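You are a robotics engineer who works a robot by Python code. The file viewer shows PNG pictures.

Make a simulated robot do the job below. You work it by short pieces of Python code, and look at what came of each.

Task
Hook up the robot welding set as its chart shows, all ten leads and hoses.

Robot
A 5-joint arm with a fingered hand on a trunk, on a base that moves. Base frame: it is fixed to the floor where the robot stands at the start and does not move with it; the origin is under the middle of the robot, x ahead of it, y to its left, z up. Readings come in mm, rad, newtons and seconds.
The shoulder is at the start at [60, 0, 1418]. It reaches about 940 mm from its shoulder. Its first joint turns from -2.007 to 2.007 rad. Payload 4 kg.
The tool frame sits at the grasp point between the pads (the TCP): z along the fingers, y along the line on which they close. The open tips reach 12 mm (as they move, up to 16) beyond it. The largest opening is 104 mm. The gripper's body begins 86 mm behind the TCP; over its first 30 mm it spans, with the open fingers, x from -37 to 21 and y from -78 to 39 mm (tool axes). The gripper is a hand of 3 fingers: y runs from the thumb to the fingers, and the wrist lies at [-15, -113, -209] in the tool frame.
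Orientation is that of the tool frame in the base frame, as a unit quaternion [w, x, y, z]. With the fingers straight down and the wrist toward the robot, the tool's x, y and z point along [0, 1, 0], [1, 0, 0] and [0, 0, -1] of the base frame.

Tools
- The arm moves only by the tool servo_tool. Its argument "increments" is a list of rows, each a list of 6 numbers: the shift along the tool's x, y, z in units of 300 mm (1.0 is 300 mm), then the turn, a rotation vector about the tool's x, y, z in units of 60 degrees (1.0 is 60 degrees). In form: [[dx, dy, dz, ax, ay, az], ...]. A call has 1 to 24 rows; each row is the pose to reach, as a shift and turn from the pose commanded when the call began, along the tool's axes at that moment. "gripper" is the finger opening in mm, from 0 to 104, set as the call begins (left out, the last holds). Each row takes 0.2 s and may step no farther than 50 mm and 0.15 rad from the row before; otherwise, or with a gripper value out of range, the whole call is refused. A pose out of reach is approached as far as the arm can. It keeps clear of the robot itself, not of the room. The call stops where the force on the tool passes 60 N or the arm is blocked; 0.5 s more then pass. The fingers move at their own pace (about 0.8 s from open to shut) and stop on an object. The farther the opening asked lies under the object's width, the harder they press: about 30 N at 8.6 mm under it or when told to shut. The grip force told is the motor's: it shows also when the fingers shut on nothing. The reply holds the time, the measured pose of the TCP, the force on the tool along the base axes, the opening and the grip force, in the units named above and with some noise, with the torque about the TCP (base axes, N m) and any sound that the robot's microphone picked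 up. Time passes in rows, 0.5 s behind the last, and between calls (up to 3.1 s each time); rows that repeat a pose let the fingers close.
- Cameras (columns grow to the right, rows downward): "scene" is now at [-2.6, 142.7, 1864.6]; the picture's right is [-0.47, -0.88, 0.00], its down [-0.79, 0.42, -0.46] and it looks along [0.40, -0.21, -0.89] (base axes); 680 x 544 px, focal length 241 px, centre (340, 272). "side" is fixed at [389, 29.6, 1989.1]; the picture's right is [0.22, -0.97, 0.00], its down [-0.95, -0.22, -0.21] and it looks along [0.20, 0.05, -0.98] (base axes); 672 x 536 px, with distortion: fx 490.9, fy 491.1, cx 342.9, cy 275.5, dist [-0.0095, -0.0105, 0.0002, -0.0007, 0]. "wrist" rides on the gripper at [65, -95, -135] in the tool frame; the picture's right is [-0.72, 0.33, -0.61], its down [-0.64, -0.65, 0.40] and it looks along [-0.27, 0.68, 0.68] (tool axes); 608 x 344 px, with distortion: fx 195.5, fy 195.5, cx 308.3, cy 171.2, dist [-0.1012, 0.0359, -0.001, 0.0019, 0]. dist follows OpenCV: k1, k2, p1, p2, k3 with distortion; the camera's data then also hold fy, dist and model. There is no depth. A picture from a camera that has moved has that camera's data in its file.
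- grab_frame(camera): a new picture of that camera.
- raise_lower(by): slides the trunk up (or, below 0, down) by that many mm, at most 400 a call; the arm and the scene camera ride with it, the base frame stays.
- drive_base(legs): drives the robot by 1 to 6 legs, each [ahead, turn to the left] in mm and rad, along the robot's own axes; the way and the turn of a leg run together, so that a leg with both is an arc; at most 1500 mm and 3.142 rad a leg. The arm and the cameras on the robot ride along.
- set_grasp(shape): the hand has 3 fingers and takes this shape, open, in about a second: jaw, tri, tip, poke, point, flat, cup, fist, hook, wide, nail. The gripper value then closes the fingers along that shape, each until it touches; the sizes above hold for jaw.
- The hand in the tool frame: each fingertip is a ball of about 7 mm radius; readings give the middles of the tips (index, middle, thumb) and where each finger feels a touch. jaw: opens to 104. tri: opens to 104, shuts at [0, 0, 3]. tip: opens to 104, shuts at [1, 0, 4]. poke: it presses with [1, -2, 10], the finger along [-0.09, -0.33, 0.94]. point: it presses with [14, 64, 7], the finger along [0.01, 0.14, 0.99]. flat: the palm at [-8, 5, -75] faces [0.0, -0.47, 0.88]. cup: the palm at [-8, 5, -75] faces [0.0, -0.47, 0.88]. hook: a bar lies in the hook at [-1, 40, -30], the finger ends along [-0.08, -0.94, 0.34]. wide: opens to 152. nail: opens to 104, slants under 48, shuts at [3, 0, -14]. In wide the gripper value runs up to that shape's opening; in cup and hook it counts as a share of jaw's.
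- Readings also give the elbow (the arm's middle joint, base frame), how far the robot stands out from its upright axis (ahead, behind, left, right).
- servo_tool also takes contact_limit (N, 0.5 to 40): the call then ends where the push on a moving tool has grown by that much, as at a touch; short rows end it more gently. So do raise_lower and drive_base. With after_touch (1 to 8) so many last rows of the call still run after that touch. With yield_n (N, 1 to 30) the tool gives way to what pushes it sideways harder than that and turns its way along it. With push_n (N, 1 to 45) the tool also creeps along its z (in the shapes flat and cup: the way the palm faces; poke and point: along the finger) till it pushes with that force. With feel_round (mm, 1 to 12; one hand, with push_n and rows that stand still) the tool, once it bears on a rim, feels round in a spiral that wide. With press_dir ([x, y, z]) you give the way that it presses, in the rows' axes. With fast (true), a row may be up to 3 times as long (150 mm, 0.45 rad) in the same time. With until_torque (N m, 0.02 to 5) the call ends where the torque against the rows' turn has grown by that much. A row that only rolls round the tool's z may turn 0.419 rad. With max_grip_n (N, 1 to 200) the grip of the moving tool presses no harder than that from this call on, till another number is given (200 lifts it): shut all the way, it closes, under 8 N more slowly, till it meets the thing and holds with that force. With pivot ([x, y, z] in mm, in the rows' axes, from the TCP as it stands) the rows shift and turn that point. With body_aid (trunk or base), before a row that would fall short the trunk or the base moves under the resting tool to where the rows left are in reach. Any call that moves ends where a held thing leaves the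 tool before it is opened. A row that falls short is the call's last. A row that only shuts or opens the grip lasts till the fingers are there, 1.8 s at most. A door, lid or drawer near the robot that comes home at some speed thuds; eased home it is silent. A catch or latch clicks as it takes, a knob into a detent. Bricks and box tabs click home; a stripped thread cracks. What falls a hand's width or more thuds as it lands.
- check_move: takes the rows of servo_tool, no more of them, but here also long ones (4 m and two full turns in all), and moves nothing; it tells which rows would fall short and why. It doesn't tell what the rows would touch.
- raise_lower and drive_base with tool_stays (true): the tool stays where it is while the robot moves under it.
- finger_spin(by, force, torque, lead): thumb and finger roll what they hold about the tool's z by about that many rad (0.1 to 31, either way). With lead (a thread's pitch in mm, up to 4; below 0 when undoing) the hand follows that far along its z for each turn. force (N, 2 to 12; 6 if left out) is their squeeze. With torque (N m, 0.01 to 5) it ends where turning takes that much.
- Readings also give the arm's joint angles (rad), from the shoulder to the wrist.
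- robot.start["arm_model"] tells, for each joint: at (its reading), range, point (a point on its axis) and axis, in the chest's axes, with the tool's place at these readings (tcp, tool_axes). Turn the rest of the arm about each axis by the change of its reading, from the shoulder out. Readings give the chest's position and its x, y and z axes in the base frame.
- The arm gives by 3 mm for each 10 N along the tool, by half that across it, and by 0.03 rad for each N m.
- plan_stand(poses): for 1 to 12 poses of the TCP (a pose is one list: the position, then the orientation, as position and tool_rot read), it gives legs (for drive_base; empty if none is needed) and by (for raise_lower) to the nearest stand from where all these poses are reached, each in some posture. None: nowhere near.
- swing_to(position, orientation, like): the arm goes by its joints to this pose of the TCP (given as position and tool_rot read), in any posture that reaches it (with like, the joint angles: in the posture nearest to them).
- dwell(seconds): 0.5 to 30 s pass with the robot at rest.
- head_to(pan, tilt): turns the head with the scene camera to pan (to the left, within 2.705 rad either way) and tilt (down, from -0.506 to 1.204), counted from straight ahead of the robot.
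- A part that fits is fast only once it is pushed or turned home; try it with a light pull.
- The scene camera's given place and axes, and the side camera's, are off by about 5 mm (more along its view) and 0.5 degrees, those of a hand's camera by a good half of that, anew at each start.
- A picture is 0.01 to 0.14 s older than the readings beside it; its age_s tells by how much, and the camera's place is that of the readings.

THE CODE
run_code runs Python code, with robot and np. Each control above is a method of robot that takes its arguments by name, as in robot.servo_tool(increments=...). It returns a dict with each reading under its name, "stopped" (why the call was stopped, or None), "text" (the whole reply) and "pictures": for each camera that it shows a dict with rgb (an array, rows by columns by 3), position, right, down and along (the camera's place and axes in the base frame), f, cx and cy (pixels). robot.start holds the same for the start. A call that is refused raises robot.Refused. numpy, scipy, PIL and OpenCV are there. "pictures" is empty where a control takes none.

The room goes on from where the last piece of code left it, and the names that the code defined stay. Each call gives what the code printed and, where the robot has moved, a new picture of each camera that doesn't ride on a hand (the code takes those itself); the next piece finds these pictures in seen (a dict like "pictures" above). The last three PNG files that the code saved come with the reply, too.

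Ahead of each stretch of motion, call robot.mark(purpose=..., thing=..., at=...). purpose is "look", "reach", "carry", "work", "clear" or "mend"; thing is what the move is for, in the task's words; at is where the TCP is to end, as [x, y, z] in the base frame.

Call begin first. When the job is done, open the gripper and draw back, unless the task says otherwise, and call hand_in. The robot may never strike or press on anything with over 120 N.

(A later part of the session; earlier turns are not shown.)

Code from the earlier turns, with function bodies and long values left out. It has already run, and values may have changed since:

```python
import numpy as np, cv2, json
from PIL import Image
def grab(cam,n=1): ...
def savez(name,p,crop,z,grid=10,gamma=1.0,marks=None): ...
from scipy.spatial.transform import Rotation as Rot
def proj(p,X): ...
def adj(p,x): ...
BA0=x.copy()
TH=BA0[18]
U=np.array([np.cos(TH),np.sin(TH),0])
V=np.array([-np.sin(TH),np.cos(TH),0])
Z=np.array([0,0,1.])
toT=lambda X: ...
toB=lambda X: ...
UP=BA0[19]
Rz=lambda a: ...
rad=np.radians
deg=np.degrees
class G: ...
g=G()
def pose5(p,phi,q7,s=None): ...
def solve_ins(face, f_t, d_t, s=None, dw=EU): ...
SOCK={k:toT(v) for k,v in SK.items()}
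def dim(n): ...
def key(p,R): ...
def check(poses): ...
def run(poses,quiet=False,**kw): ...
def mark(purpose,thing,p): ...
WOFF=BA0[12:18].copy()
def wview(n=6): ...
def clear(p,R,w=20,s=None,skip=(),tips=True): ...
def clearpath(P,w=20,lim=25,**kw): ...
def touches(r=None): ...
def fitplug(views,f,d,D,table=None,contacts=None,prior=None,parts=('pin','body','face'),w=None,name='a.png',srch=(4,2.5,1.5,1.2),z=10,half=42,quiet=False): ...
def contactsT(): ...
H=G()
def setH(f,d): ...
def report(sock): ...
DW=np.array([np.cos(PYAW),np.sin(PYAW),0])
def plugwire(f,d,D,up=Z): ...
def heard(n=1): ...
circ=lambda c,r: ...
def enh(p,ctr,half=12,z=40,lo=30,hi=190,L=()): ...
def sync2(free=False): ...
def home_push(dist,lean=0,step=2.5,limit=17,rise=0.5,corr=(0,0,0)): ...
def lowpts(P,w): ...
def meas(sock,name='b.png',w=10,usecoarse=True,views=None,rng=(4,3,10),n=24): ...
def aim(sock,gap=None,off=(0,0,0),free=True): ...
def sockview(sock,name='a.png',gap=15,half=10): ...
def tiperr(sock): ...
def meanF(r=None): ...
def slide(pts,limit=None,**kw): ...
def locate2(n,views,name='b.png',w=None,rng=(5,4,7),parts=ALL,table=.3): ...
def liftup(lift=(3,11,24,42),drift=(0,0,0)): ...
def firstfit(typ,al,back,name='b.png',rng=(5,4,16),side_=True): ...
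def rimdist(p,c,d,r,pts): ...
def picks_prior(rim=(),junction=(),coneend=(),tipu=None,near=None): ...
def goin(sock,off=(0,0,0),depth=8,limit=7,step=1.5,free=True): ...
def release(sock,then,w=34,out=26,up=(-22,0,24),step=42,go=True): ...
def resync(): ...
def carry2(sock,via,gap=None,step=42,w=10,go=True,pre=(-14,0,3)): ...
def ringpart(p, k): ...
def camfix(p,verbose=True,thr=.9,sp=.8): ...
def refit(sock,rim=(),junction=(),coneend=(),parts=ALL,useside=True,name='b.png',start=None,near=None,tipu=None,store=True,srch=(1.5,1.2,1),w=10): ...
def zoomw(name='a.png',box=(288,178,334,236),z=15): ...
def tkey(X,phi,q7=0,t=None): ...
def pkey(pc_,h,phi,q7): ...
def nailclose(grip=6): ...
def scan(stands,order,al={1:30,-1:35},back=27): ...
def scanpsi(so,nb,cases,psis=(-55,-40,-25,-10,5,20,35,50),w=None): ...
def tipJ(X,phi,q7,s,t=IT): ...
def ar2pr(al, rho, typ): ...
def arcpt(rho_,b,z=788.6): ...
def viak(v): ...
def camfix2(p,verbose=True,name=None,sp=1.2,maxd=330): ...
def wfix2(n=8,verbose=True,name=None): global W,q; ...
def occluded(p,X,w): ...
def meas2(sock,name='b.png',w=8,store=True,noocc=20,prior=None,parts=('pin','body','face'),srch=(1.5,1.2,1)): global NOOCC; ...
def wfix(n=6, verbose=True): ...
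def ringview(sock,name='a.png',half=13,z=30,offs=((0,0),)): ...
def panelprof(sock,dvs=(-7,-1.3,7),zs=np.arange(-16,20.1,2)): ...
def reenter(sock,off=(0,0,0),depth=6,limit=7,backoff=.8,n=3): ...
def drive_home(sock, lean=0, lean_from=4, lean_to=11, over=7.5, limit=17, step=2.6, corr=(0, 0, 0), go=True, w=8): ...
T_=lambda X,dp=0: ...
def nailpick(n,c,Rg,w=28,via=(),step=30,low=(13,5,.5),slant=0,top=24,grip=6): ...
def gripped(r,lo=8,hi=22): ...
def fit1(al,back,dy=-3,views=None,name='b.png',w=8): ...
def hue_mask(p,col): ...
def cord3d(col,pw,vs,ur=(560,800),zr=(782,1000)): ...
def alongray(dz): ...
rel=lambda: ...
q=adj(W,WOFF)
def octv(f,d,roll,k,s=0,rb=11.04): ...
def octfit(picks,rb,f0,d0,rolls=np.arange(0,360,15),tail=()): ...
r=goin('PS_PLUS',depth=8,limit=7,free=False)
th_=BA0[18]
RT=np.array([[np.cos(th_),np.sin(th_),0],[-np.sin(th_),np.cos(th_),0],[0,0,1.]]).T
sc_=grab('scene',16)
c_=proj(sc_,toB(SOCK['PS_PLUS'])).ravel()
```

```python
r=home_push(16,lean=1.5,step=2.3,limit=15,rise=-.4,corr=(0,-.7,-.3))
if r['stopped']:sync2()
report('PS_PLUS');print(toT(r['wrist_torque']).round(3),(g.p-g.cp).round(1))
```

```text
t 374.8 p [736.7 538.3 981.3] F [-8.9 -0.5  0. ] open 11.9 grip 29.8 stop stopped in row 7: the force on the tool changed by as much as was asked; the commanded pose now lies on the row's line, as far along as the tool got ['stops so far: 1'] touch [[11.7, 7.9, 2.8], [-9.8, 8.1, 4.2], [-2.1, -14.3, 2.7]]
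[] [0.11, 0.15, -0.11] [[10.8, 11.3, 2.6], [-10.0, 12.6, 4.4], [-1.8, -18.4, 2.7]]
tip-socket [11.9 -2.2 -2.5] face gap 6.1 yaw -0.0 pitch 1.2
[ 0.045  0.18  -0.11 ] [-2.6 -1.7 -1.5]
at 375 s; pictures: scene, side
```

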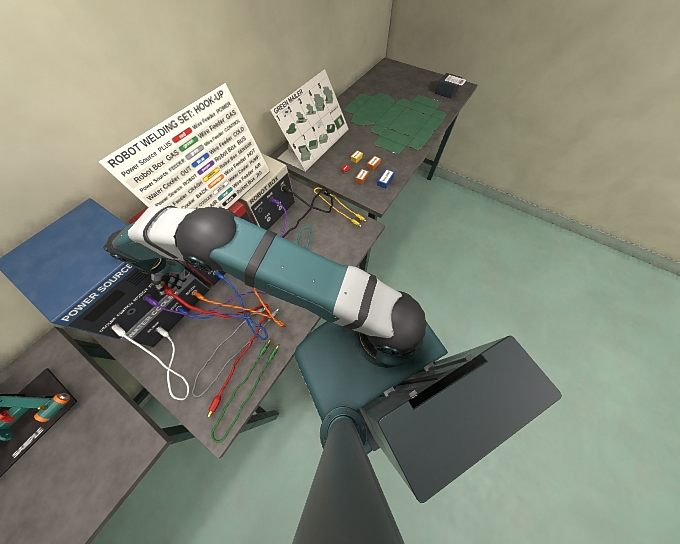

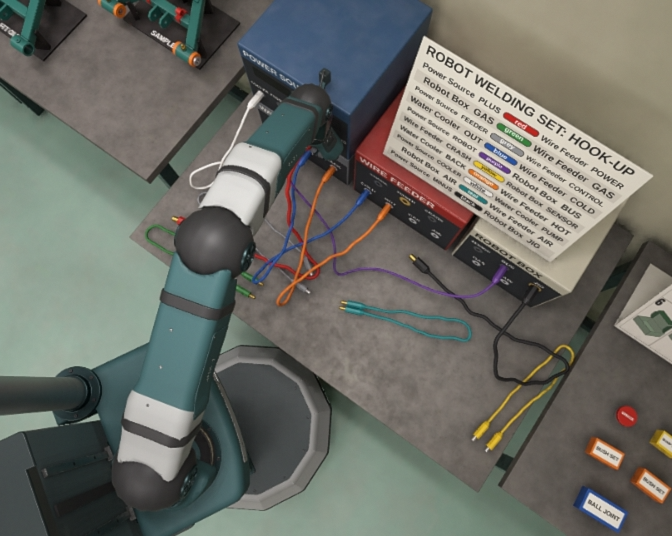

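```python
pc=np.mean(touches(),0);pc[0]-=.5;pc[1]=-2.5;print(pc)
pw0=g.cp+g.cR@pc;d_in=g.cR.T@DW;ax=np.cross(H.d,[0,0,1.]);ax/=np.linalg.norm(ax)
P=[]
for a,b in ((0,1.5),(2.5,2.2),(5,2.2),(7,2.2)):
    d_t=Rot.from_rotvec(ax*rad(a)).as_matrix()@d_in
    P.append(solve_ins(pw0-DW*b,pc,d_t,None,Rz(rad(-.8*min(1,a/5)))@DW))
print(d_in.round(3),d_t.round(3),check(P)[:30],clearpath(P,14,20))
mark('work','red lead',P[-1][0])
r=run(P,gripper=0,max_grip_n=3)
print(toT(r['wrist_torque']).round(3),r['fingertips'],heard())
wfix2();savez('a.png',q,(200,130,400,290),5,grid=10,gamma=.8)
```

```text
[-0.567 -2.5    3.233]
[0.994 0.075 0.079] [0.977 0.074 0.2  ] every row is in reach
fingerti {'PS': (11.1, 4, 0)}
t 376.1 p [736.6 539.2 982.7] F [-0.8 -1.   0.5] open 16.0 grip 3.0 stop None ['stops so far: 1'] touch [[6.6, 7.8, 2.7], [-10.9, 6.8, 4.0], [-3.2, -13.9, 3.3]]
   off [ 0.  -0.7  0.1] [0.02 0.18 0.  ]
[-0.045  0.003  0.06 ] [[6.6, 13.3, 4.6], [-10.9, 13.0, 4.3], [-2.7, -20.1, 3.4]] []
camfix2: no rings
at 376 s; pictures: scene, side, a.png
```

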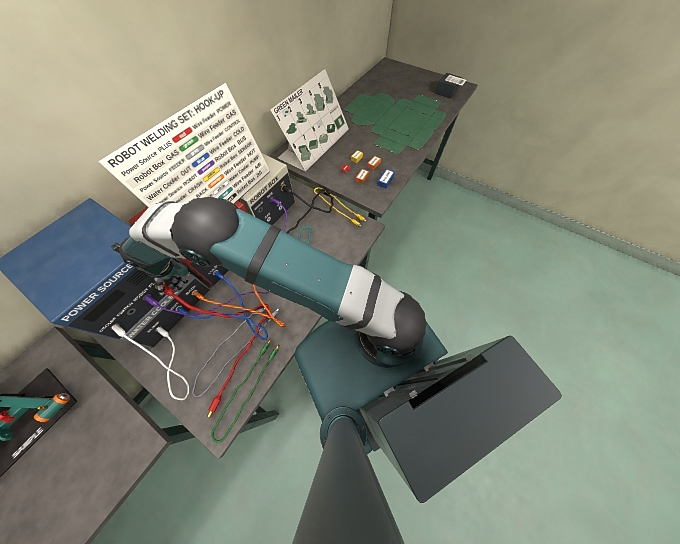

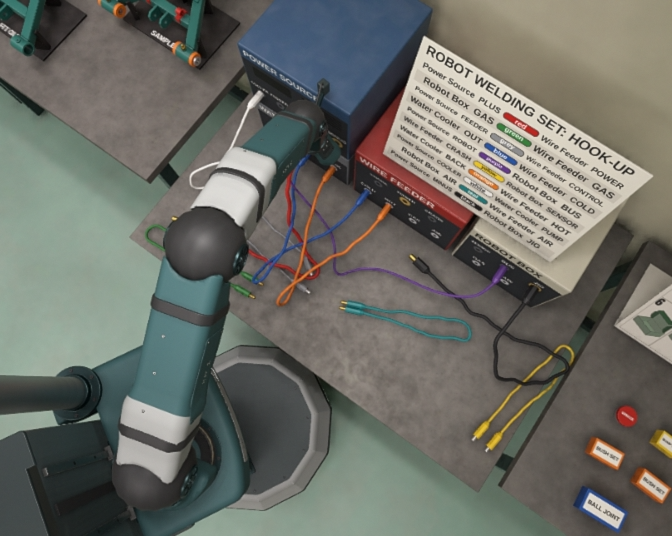

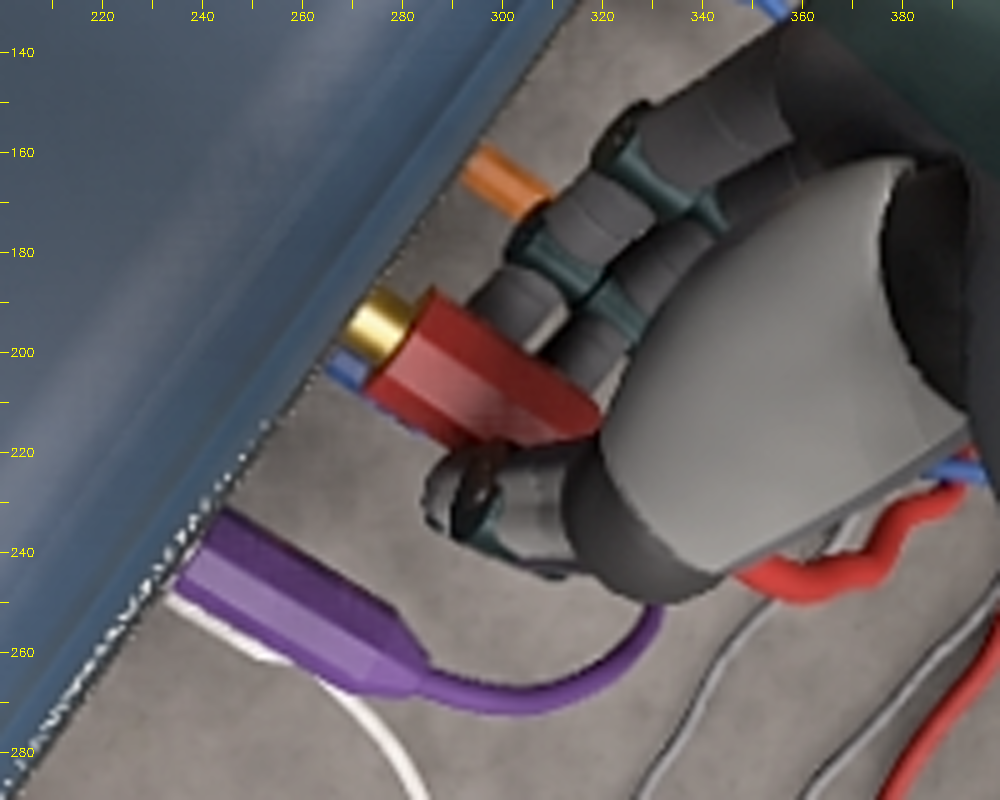

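```python
H.d=g.R.T@DW;H.f=g.R.T@(SOCK['PS_PLUS']-DW*8.5-g.p);print(H.f.round(1),H.d.round(3))
face0=g.cp+g.cR@H.f;d0=g.cR@H.d
pts=[(0,-.3,0)]+[(x,-.4,.2) for x in (2,4.5,7,9.5,12,14,16)]
P=[solve_ins(face0+np.array(x,float),H.f,H.d,None,d0) for x in pts]
mark('work','red lead',P[-1][0])
r=run(P,gripper=0,max_grip_n=200,contact_limit=22)
if r['stopped']:sync2()
print(toT(r['wrist_torque']).round(3),r['fingertips'],heard());wfix2();report('PS_PLUS')
savez('a.png',q,(200,130,400,290),5,grid=10,gamma=.8)
```

```text
[21.6 -4.1  7.1] [0.976 0.061 0.207]
t 378.2 p [746.3 539.5 983.8] F [-16.2  -0.9   2.9] open 11.7 grip 30.1 stop None ['stops so far: 1'] touch [[3.7, 7.8, 3.1], [-11.8, 7.7, 3.5], [-10.4, -14.0, 2.2]]
   off [-6.3 -0.   0.9] [-0.09  0.5   0.04]
[ 0.053  0.108 -0.12 ] [[2.6, 11.0, 3.5], [-12.6, 12.2, 3.5], [-10.0, -18.5, 2.0]] []
camfix2: no rings
tip-socket [19.2  0.3  0.9] face gap -1.2 yaw 0.0 pitch -0.3
at 378 s; pictures: scene, side, a.png
```

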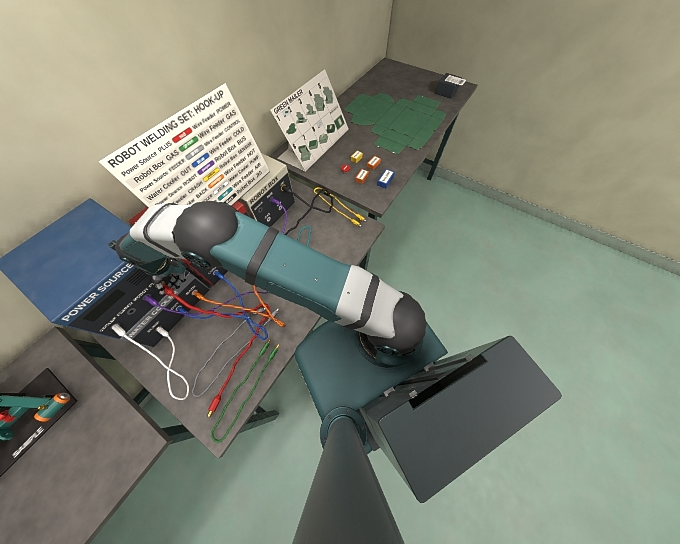

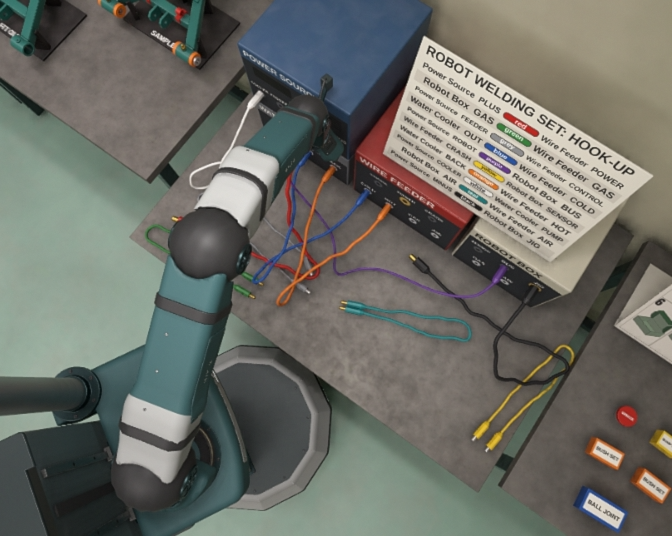

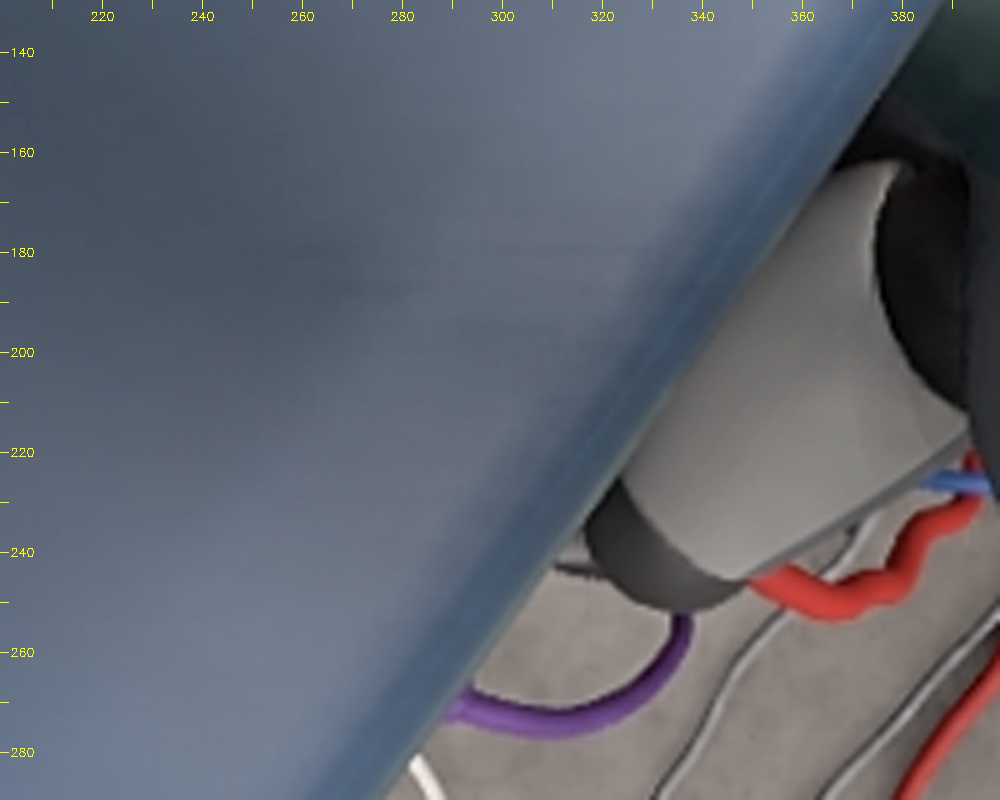

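```python
for i,l in enumerate(g.log):
    if 'snap' in l['text']:
        for m in g.log[i-1:i+1]:print(m['t'],toT(m['position']).round(0),toT(m['ft_force']).round(1),toT(m['wrist_torque']).round(2),m['fingertips'],m['gripper_width'],m['finger_force'],(m['stopped'] or '')[:20],[x for x in m['text'].split('\n') if x.startswith('heard')])
        print()
print(clear(g.p,g.R,14))
sc_=grab('scene',24);savez('a.png',sc_,(135,262,190,310),18,grid=5,gamma=.7)
```

```text
21.0 [741. -54. 916.] [-14.8   0.8  -3.4] [-0.02  0.06  0.03] [[5.4, 13.4, 3.8], [-11.1, 15.2, 3.7], [-1.0, -16.0, 3.3]] 14.5 29.7  []
21.5 [744. -54. 916.] [-14.2   0.4  -4.2] [0.05 0.07 0.08] [[5.4, 13.4, 3.8], [-11.1, 15.2, 3.7], [-1.0, -16.0, 3.3]] 14.5 29.2  ['heard: snap']

113.1 [751. 585. 970.] [-5.2  1.1 -0.7] [-0.04 -0.07  0.03] [[3.7, 8.7, -14.9], [-9.1, -2.2, -58.5], [3.7, -10.8, -16.2]] 6.8 29.3  []
114.5 [759. 584. 971.] [-20.2   0.6  -2.6] [-0.06 -0.12  0.23] [[3.7, 8.7, -14.9], [-9.1, -2.2, -58.5], [5.2, -12.1, -16.6]] 7.3 29.7  ['heard: snap']

157.5 [743.  18. 906.] [-8.2  0.2 -1.5] [-0.04 -0.03  0.06] [[2.3, 10.5, -14.5], [-9.2, -1.7, -59.1], [4.2, -13.3, -16.2]] 9.5 30.1  []
159.0 [751.  20. 905.] [-20.1  -0.   -2.9] [ 0.01 -0.17  0.21] [[4.4, 10.0, -14.0], [-9.2, -1.7, -59.1], [5.6, -12.2, -17.5]] 9.6 29.9  ['heard: snap']

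178.2 [736. 573. 832.] [-3.8 -0.7 -0.6] [ 0.   -0.14  0.  ] [[3.9, 11.5, -13.8], [-9.3, -1.8, -58.6], [-1.7, -14.3, -14.6]] 8.8 29.7  []
179.9 [746. 572. 830.] [-16.    3.5  -1.5] [-0.03 -0.23  0.04] [[3.9, 11.5, -13.8], [-9.3, -1.8, -58.6], [-1.6, -14.2, -15.5]] 8.9 29.9  ['heard: snap']

197.7 [739. 390. 824.] [-3.4  0.1  1.9] [ 0.08 -0.09  0.  ] [[4.2, 10.3, -13.5], [-8.8, -1.6, -58.4], [4.1, -13.4, -16.4]] 8.1 29.7  []
198.9 [750. 391. 823.] [-13.6  -1.6  -0.3] [ 0.06 -0.09  0.1 ] [[4.0, 11.2, -14.6], [-8.8, -1.6, -58.4], [5.5, -12.0, -16.4]] 8.0 30.6  ['heard: snap']

219.7 [741. 663. 830.] [-3.8  1.1 -2.9] [-0.04  0.    0.05] [[3.9, 11.1, -13.3], [-9.4, -1.7, -59.3], [2.7, -13.7, -14.9]] 9.2 30.1  []
220.8 [749. 664. 829.] [-12.7   2.4  -3. ] [-0.06 -0.05  0.13] [[3.4, 11.3, -14.3], [-9.4, -1.7, -59.3], [4.2, -13.9, -15.8]] 9.7 30.0  ['heard: snap']

267.8 [746. 701. 975.] [-4.8  0.3 -1.5] [-0.05 -0.06  0.01] [[3.3, 10.5, -14.3], [-8.2, -2.5, -59.3], [4.7, -14.1, -15.2]] 10.6 30.3  []
269.1 [753. 701. 975.] [-13.8   0.1  -0.1] [-0.04 -0.08  0.1 ] [[3.1, 10.9, -14.7], [-8.2, -2.5, -59.3], [4.7, -14.1, -15.2]] 10.6 30.1  ['heard: snap']

305.1 [726. 341. 820.] [ 0.3 -1.3 -0.5] [ 0.02 -0.    0.01] [[2.3, 10.9, -14.1], [-7.7, -2.5, -58.4], [2.8, -12.9, -15.9]] 8.0 29.9 stopped in row 8: th []
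307.9 [743. 341. 821.] [-12.9   0.4  -0.3] [ 0.02 -0.09 -0.07] [[4.3, 9.8, -14.8], [-7.7, -2.5, -58.4], [2.1, -12.9, -15.8]] 8.4 29.7  ['heard: snap']

339.8 [726. 511. 826.] [-1.1 -0.5 -0.5] [-0.02 -0.03  0.03] [[3.4, 10.9, -13.6], [-9.0, -1.5, -59.1], [3.3, -12.8, -16.8]] 9.5 19.5  []
341.9 [743. 512. 829.] [-12.1   0.5  -1.8] [ 0.02 -0.07 -0.13] [[2.9, 10.5, -14.2], [-9.0, -1.5, -59.1], [-1.7, -12.2, -16.1]] 8.0 30.1  ['heard: snap']

{'PS': (np.float64(4.562119170051801), np.int64(2)), 'WF': (np.float64(30.62034923829175), np.int64(8)), 'RB': (np.float64(318.62381344747735), np.int64(26)), 'table': (np.float64(180.49753604213538), np.int64(11)), 'chart': (np.float64(84.56706153961781), np.int64(8)), 'RB_JIG': (np.float64(505.2584909230499), np.int64(26)), 'PS_ROBOT': (np.float64(27.0787740202791), np.int64(18)), 'RB_BUS': (np.float64(429.8981774155481), np.int64(26)), 'WC_OUT': (np.float64(125.060706878226), np.int64(9)), 'WF_COLD': (np.float64(149.19317897767976), np.int64(13)), 'WC_PUMP': (np.float64(175.0915723564868), np.int64(9)), 'PS_COOLER': (np.float64(136.8370404456143), np.int64(18)), 'WF_HOT': (np.float64(192.42856935933446), np.int64(13)), 'WC_BACK': (np.float64(114.65068119577711), np.int64(12))}
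at 378 s; pictures: a.png
```

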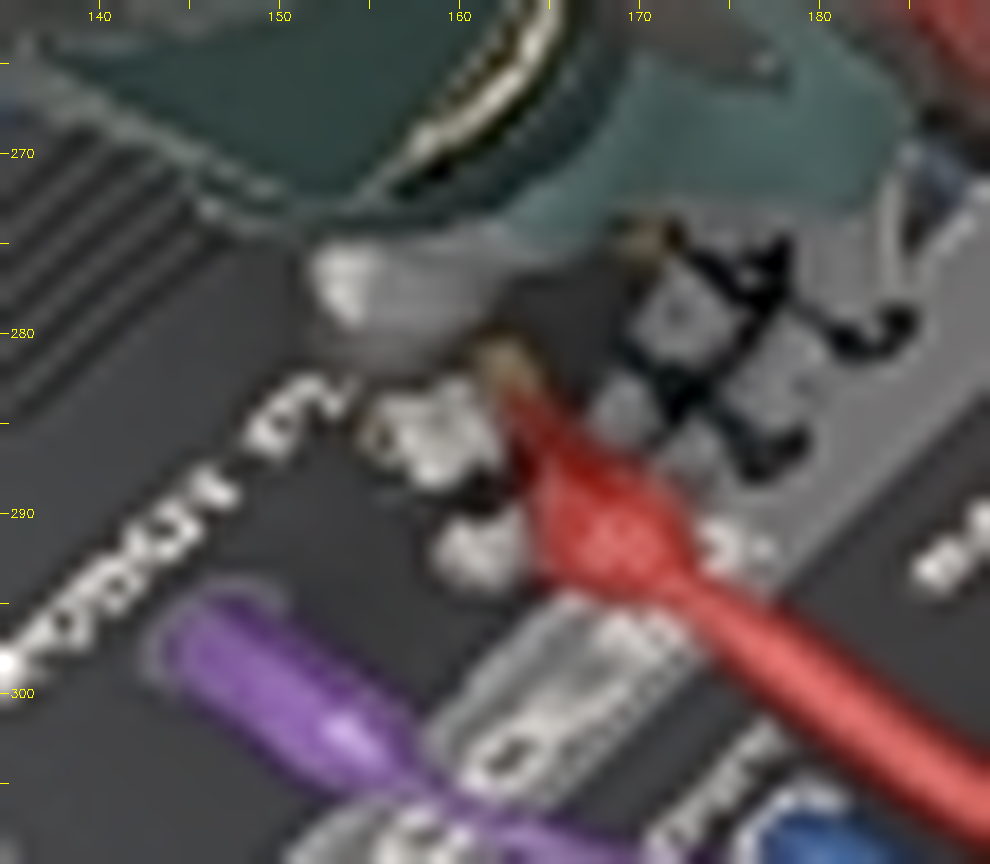

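```python
pc=np.array([-4,-3,3.]);pw0=g.cp+g.cR@pc;d0=g.cR@H.d
P=[solve_ins(pw0+np.array(x,float),pc,H.d,None,Rz(rad(y))@d0) for x,y in (((1.3,.2,.4),-1.2),((2.8,.3,.6),-2.2),((4.2,.3,.6),-2.2))]
mark('work','red lead',P[-1][0])
r=run(P,contact_limit=10)
if r['stopped']:sync2()
print(toT(r['wrist_torque']).round(3),r['fingertips'],heard(),clear(g.p,g.R,14)['PS'])
```

```text
t 379.3 p [749.7 538.4 982.7] F [-19.   -2.2   0.6] open 11.3 grip 30.0 stop None ['stops so far: 1'] touch [[6.9, 6.9, 3.5], [-12.0, 7.7, 3.6], [-11.9, -12.2, 2.4]]
   off [-6.9 -1.3 -0.8] [-0.25  0.76  0.12]
[ 0.093  0.222 -0.12 ] [[6.8, 11.5, 2.9], [-12.6, 12.2, 3.5], [-12.2, -18.8, 1.4]] [] (np.float64(1.778819742365613), np.int64(2))
at 379 s; pictures: scene, side
```

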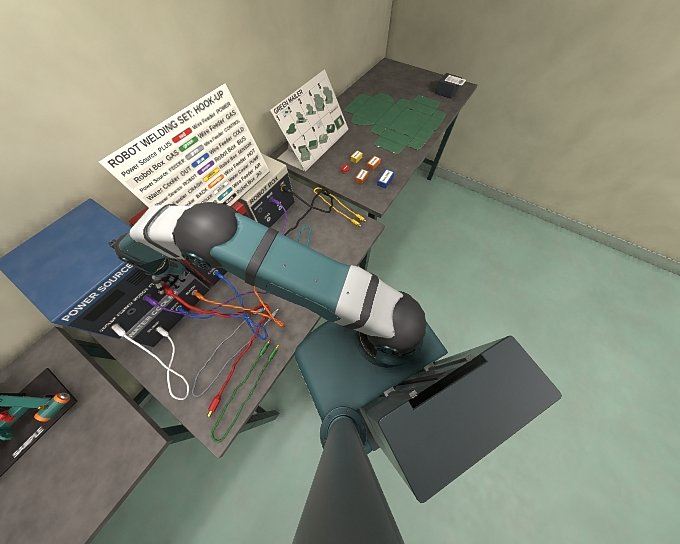

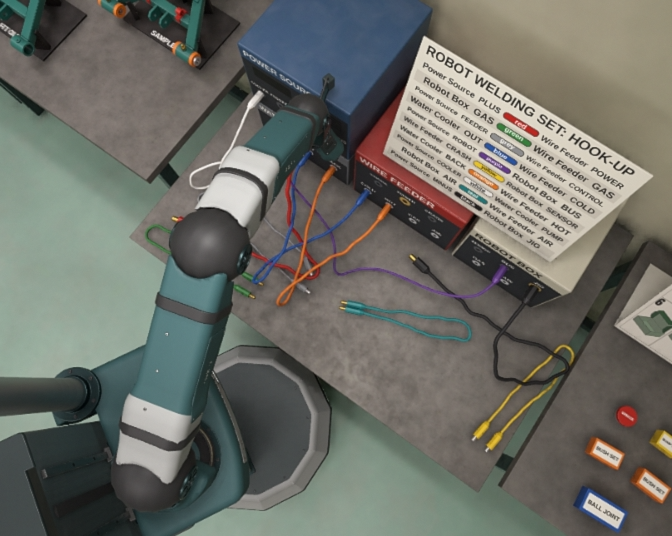

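```python
d_t=np.array([np.cos(rad(11)),0.02,np.sin(rad(11))]);d_t/=np.linalg.norm(d_t);pc=np.array([0,-2.,3.])
pa=solve_ins(SOCK['PS_PLUS']-DW*31.5+[0,0,-.3],pc,d_t,None,DW)
k0=key(g.cp,g.cR);k1=key(*pa);print(k0.round(2),k1.round(2))
ku=k0.copy();ku[0]-=9
mk=lambda k:(k[:3],pose5(k[:3],k[3],k[4]))
mark('mend','red lead',pa[0])
run([mk((k0+ku)/2),mk(ku)],quiet=True);print(g.F.round(1))
r=run([mk(ku),mk((ku+k1)/2),mk(k1)],gripper=25)
wfix2();savez('a.png',q,(230,160,350,260),8,grid=10,gamma=.8);print(r['fingertips'])
```

```text
[756.62 539.67 983.46   1.35   1.96] [735.05 540.58 984.73   1.4    1.95]
t 379.9 p [746.6 537.7 982.5] F [-3.8 -1.2 -0.2] open 11.3 grip 30.1 stop None ['stops so far: 1'] touch [[8.5, 6.8, 3.0], [-10.7, 7.4, 4.3], [-9.9, -13.8, 1.6]]
[-3.8 -1.2 -0.2]
t 382.3 p [735.4 540.6 983.5] F [-0.2 -0.4 -0.1] open 26.3 grip 0.0 stop None ['stops so far: 1'] touch [None, None, None]
   off [ 0.4 -0.  -1.2] [ 0.08 -0.12  0.16]
camfix2: no rings
[[6.3, 19.5, 4.0], [-11.1, 19.7, 4.3], [0.1, -21.4, 2.7]]
at 382 s; pictures: scene, side, a.png
```

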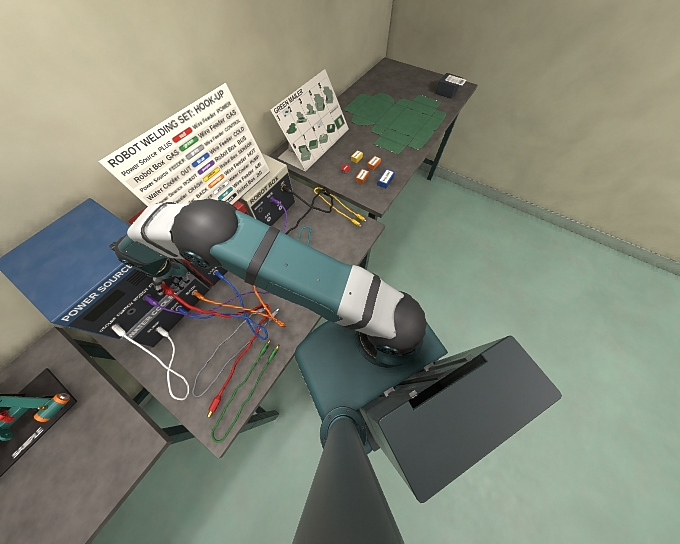

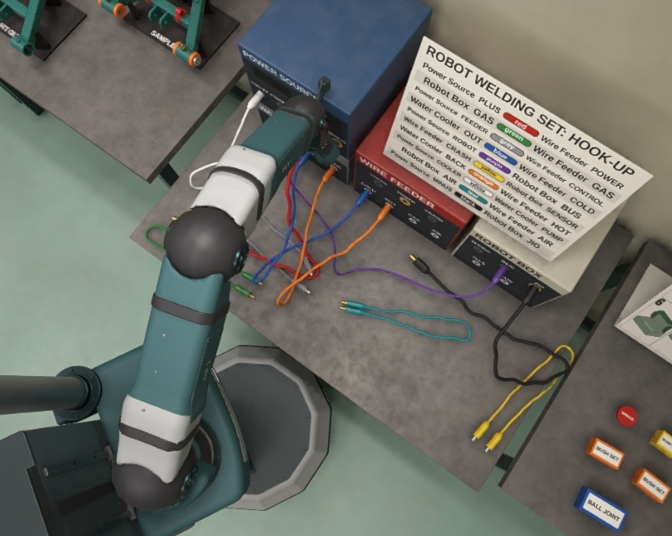

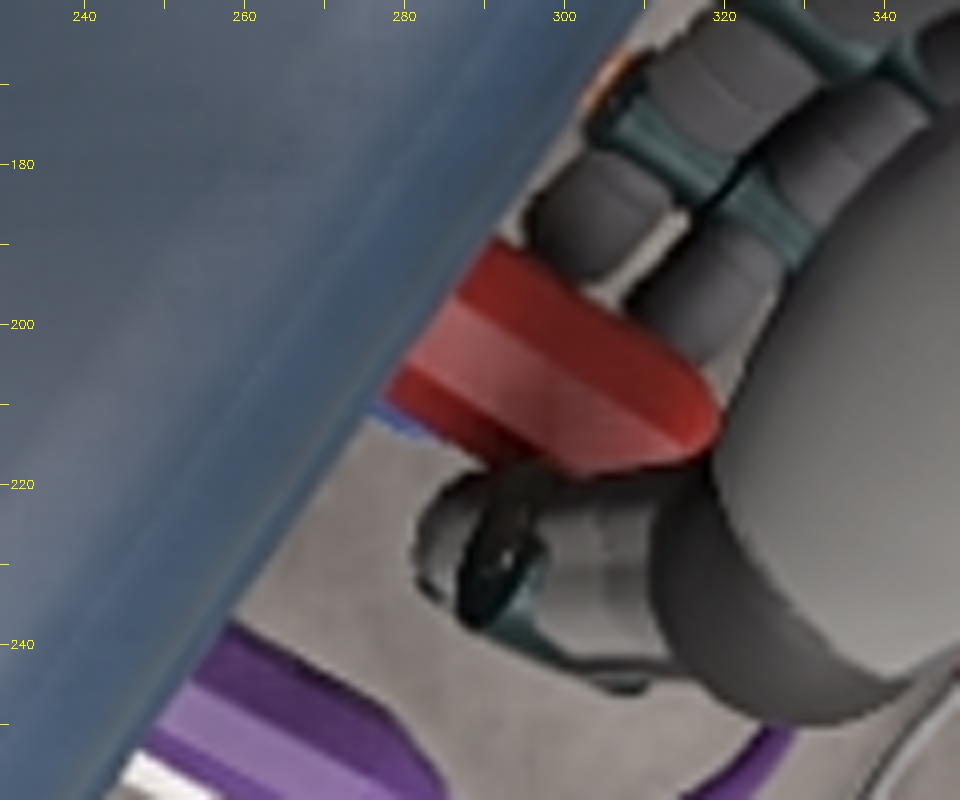

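```python
W=wview(24);q=adj(W,WOFF)
c_=np.array([288,222.]);Dp=dim('purple1');Dr=dim('red1')
L=[circ(SOCK['PS_ROBOT']-DW*36,Dp['rb'])]+[circ(SOCK['PS_PLUS']-DW*(36+x),11.04) for x in (0,5,10)]
im1=enh(q,c_,48,8,lo=20,hi=200);im2=enh(q,c_,48,8,lo=20,hi=200,L=L)
Image.fromarray(np.hstack([im1,im2])).save('a.png')
```

```text
at 382 s; pictures: a.png
```

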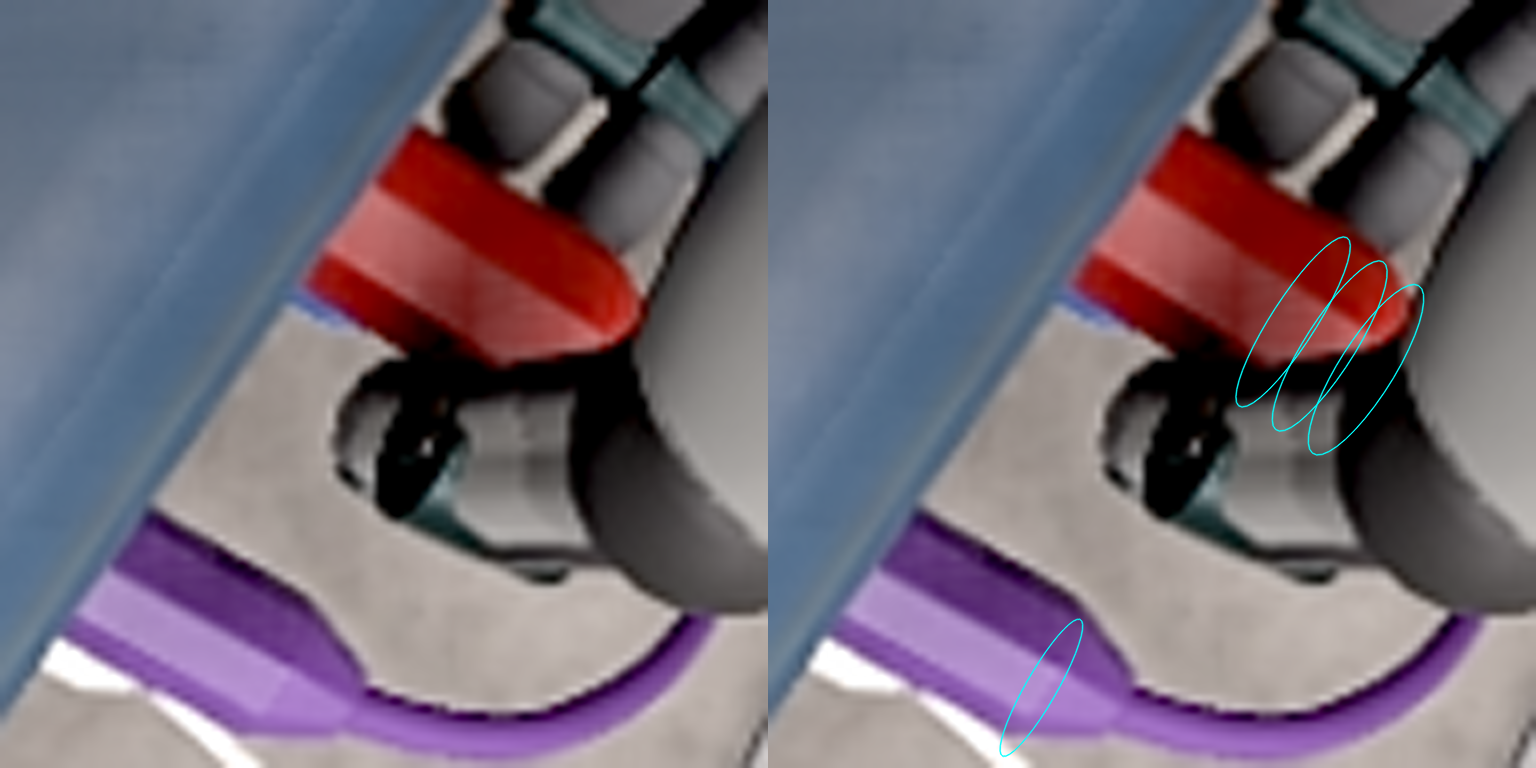

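```python
def sockM(sock,mean=True):
    F=meanF() if mean and 'mean force' in g.r['text'] else g.F
    M=toT(g.r['wrist_torque'])+np.cross((g.p-SOCK[sock]-DW*6)/1000,F);print('F',F.round(1),'M at socket',M.round(3),g.r['fingertips']);return F,M
sync2(True)
pc=np.array([0,-2.8,3.]);pa=solve_ins(SOCK['PS_PLUS']-DW*34.5+[0,0,0],pc,d_t,None,DW)
mark('mend','red lead',pa[0])
r=run([pa]*4,gripper=0,max_grip_n=200);sockM('PS_PLUS')
W=wview(8);q=adj(W,WOFF);savez('a.png',q,(230,160,350,260),8,grid=10,gamma=.8)
```

```text
t 383.6 p [731.9 540.5 986.2] F [1.9 0.1 0.4] open 16.1 grip 30.4 stop None ['mean force: [-0.08, -0.59, -0.3]', 'stops so far: 1'] touch [[4.7, 10.5, 3.0], [-10.8, 12.3, 4.1], [-0.1, -10.5, 1.9]]
   off [-0.2  0.5  1.7] [-0.05  0.02  0.19]
F [ 0.1 -0.6 -0.3] M at socket [-0.029 -0.068  0.064] [[5.0, 14.2, 2.2], [-11.6, 15.8, 4.1], [0.1, -14.1, 1.6]]
at 384 s; pictures: scene, side, a.png
```

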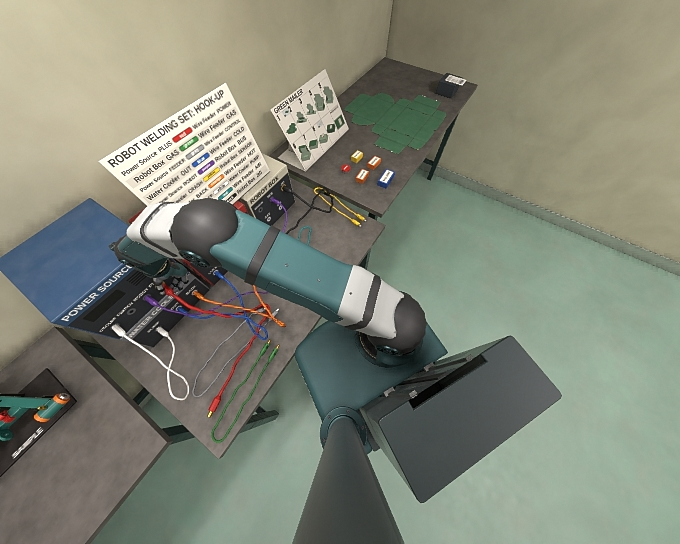

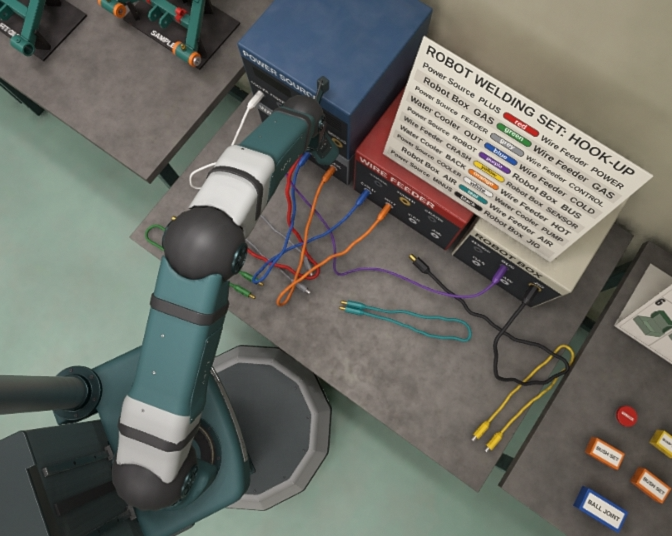

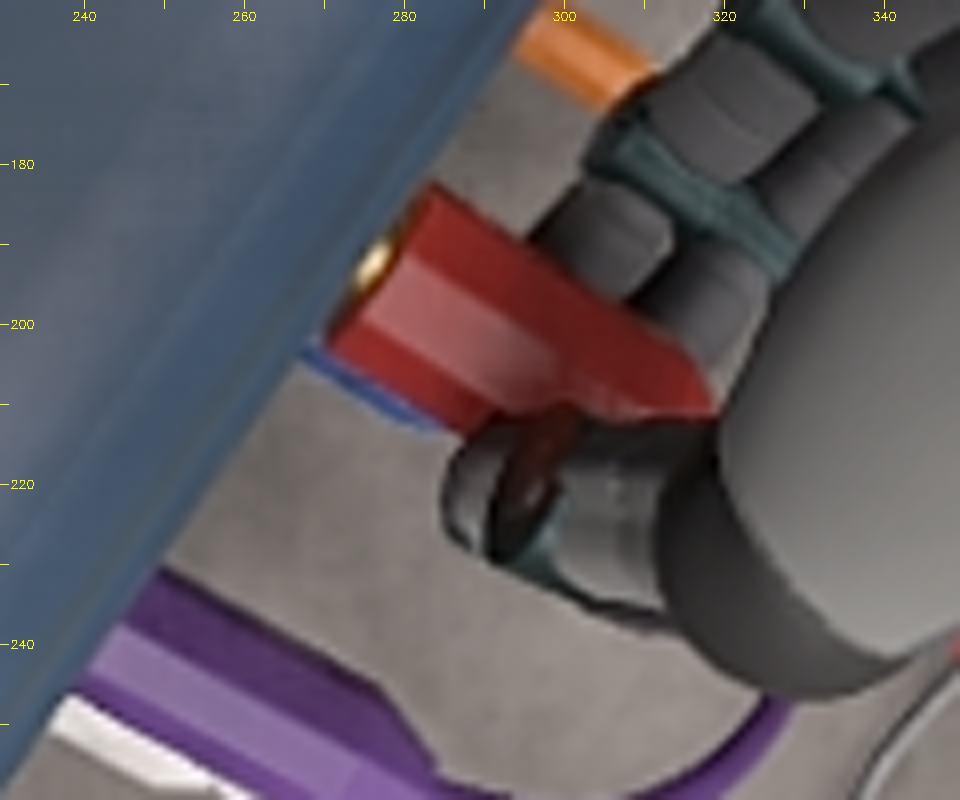

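```python
W=wview(32);q=adj(W,WOFF);print('cam',toT(q['position']).round(1),'tp',W['tp'].round(1))
c_=np.array([280,220.])
edge=np.array([[UP,v_,1130.] for v_ in np.linspace(500,580,20)])
L=list(plugwire(SOCK['PS_ROBOT'],DW,Dp))+list(plugwire(SOCK['PS_PLUS']-DW*8,DW,Dr))+[edge]
im1=enh(q,c_,52,7,lo=20,hi=200);im2=enh(q,c_,52,7,lo=20,hi=200,L=L)
Image.fromarray(np.hstack([im1,im2])).save('a.png')
f2,d2=fitplug([q],SOCK['PS_PLUS']-DW*8,DW.copy(),Dr,contacts=contactsT(),w=16,srch=(2,1.5,1.2,1),parts=('body','face'),name='b.png')
print(f2-SOCK['PS_PLUS'])
savez('c.png',q,(255,170,330,230),14,grid=5,gamma=.7)
```

```text
cam [ 768.   521.8 1158.3] tp [731.9 540.5 986.2]
face [760.7 542.2 987.9] heading 0.0 pitch 8.9 rb 10.8 n [36] rms 0.60 sd [0.8 0.4 3.1 0.8 5.5 0.1]
[-6.378 -1.848  3.868]
at 384 s; pictures: a.png, b.png, c.png
```

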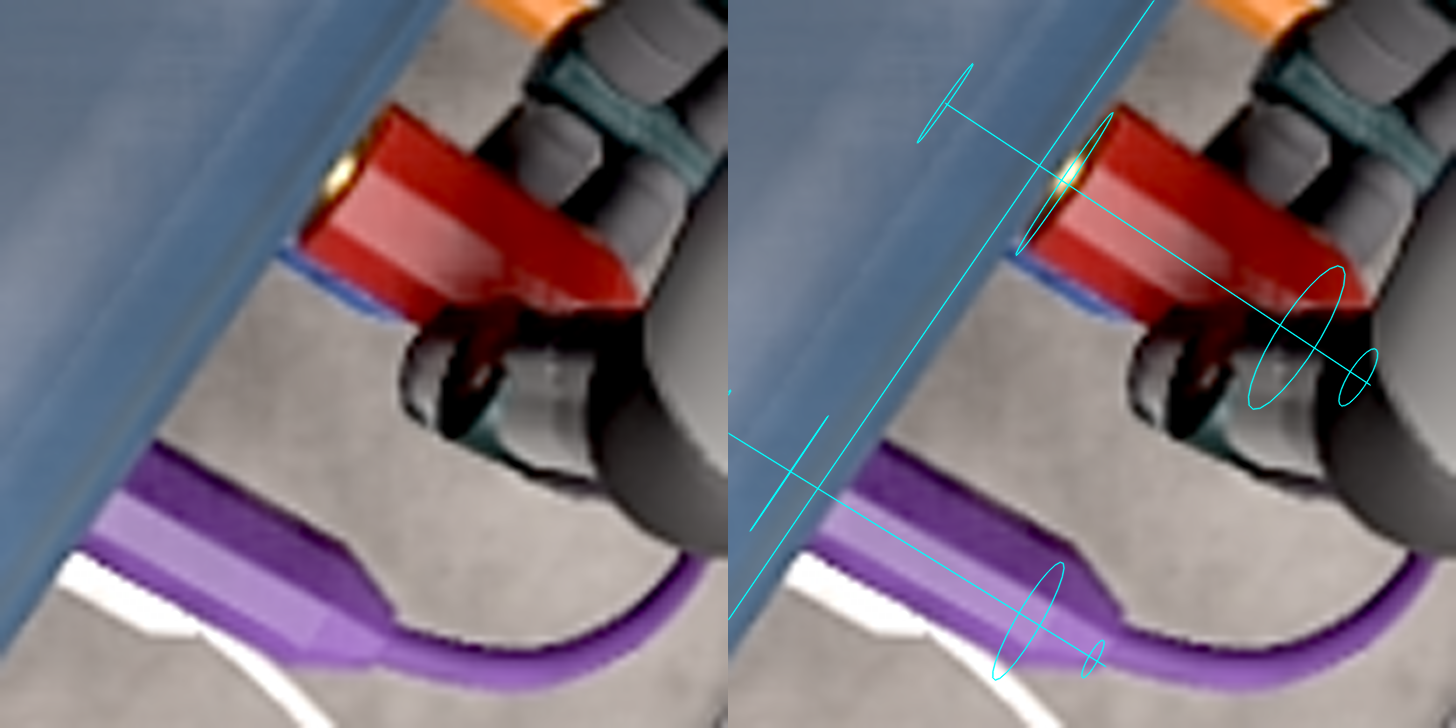

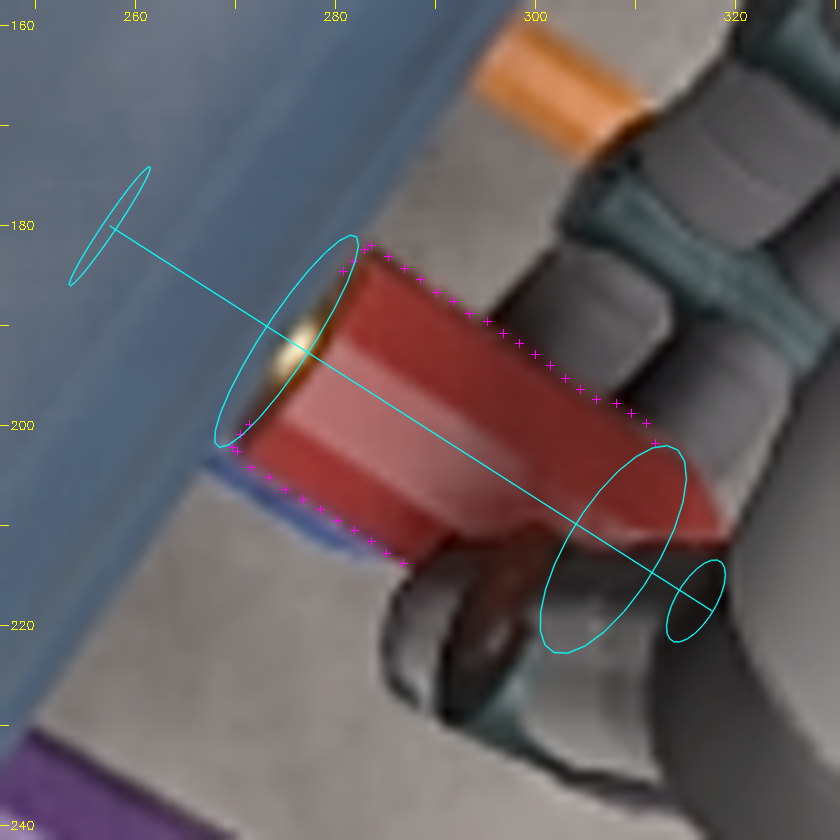

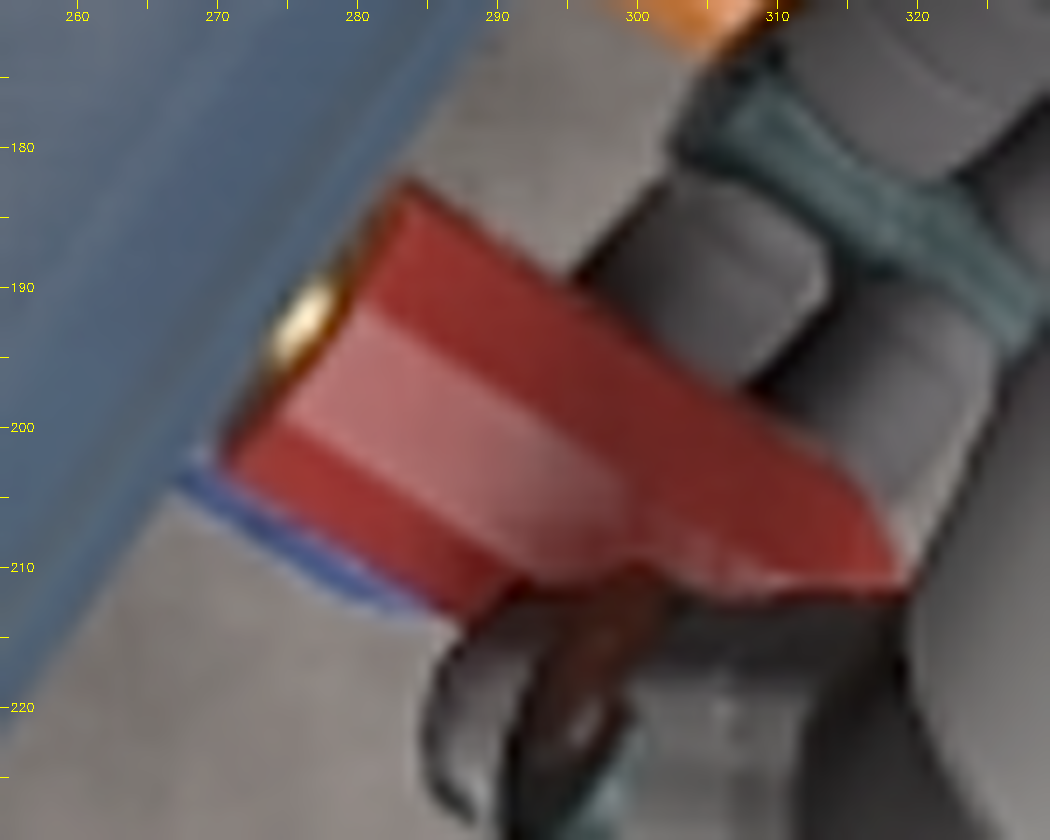

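```python
picks=[(-2,0,(283.3,181.6)),(0,0,(280.2,190.8)),(1,0,(274.9,198.7)),(2,0,(269.8,202.2)),(0,None,(296.3,200.5)),(1,None,(290.5,208.6)),(2,None,(286.4,213.2)),(-2,None,(302.0,193.5)),(-2,36,(313.6,202.6))]
f3,d3,ro=octfit(picks,11.04,SOCK['PS_PLUS']-DW*7,DW.copy(),rolls=(60,90,120))
print((g.R.T@(f3-g.p)).round(1),(g.R.T@d3).round(3),'face',(f3-SOCK['PS_PLUS']).round(1),'tip',(f3+18*d3-SOCK['PS_PLUS']).round(1),'pitch',deg(np.arcsin(d3[2])),'yaw',deg(np.arctan2(d3[1],d3[0])))
```

```text
cost 10.1 roll 70 sd [0.2 0.2 1.  0.4 0.9 0.8] res [-1.1 -1.5  1.6 -1.3 -0.9  0.1  0.8  0.8 -1.  -1.1  1.  -2.   1.2 -0.5 -0.3  0.5  1.2]
[27.1 -0.9  5. ] [ 0.996 -0.066  0.06 ] face [-7.6 -2.5  3.2] tip [10.1 -2.7  6. ] pitch 8.917840773785516 yaw -0.8380371140501327
at 384 s; pictures: none, as the robot has not moved
```

```python
setH(f3,d3);piv=H.f+12.5*H.d;pw0=g.cp+g.cR@piv;d0=g.cR@H.d;pit=deg(np.arcsin(d0[2]));print(pit)
dwp=lambda a:DW*np.cos(rad(a))+Z*np.sin(rad(a))
P=[solve_ins(pw0+DW*x,piv,H.d,None,dwp(a)) for x,a in ((0,6),(0.3,3),(1.2,.5),(3,0),(5.5,0),(8,0),(10.5,0),(12.5,0),(14,0))]
print(check(P)[:22],clearpath(P[:-3],14,20))
mark('work','red lead',P[-1][0])
r=run(P,contact_limit=18)
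if r['stopped']:sync2()
sockM('PS_PLUS');print(heard(),clear(g.p,g.R,14)['PS']);report('PS_PLUS')
```

```text
8.93308911504908
every row is in reach
 {'PS': (6.1, 25, 5)}
t 385.8 p [738.4 541.7 988.9] F [-15.3  -1.7  -2.8] open 14.9 grip 29.3 stop None ['stops so far: 1'] touch [[6.1, 10.9, 3.1], [-11.7, 12.8, 4.1], [-3.1, -9.0, 1.6]]
   off [-7.7  2.4 -1.9] [-0.06  0.47  0.26]
F [-15.3  -1.7  -2.8] M at socket [-0.026 -0.177 -0.027] [[5.6, 14.5, 3.3], [-12.1, 17.2, 5.5], [-3.6, -13.6, 2.8]]
[] (np.float64(6.995446421119368), np.int64(25))
tip-socket [16.7 -0.7  1.2] face gap 1.3 yaw 0.3 pitch -0.5
at 386 s; pictures: scene, side
```

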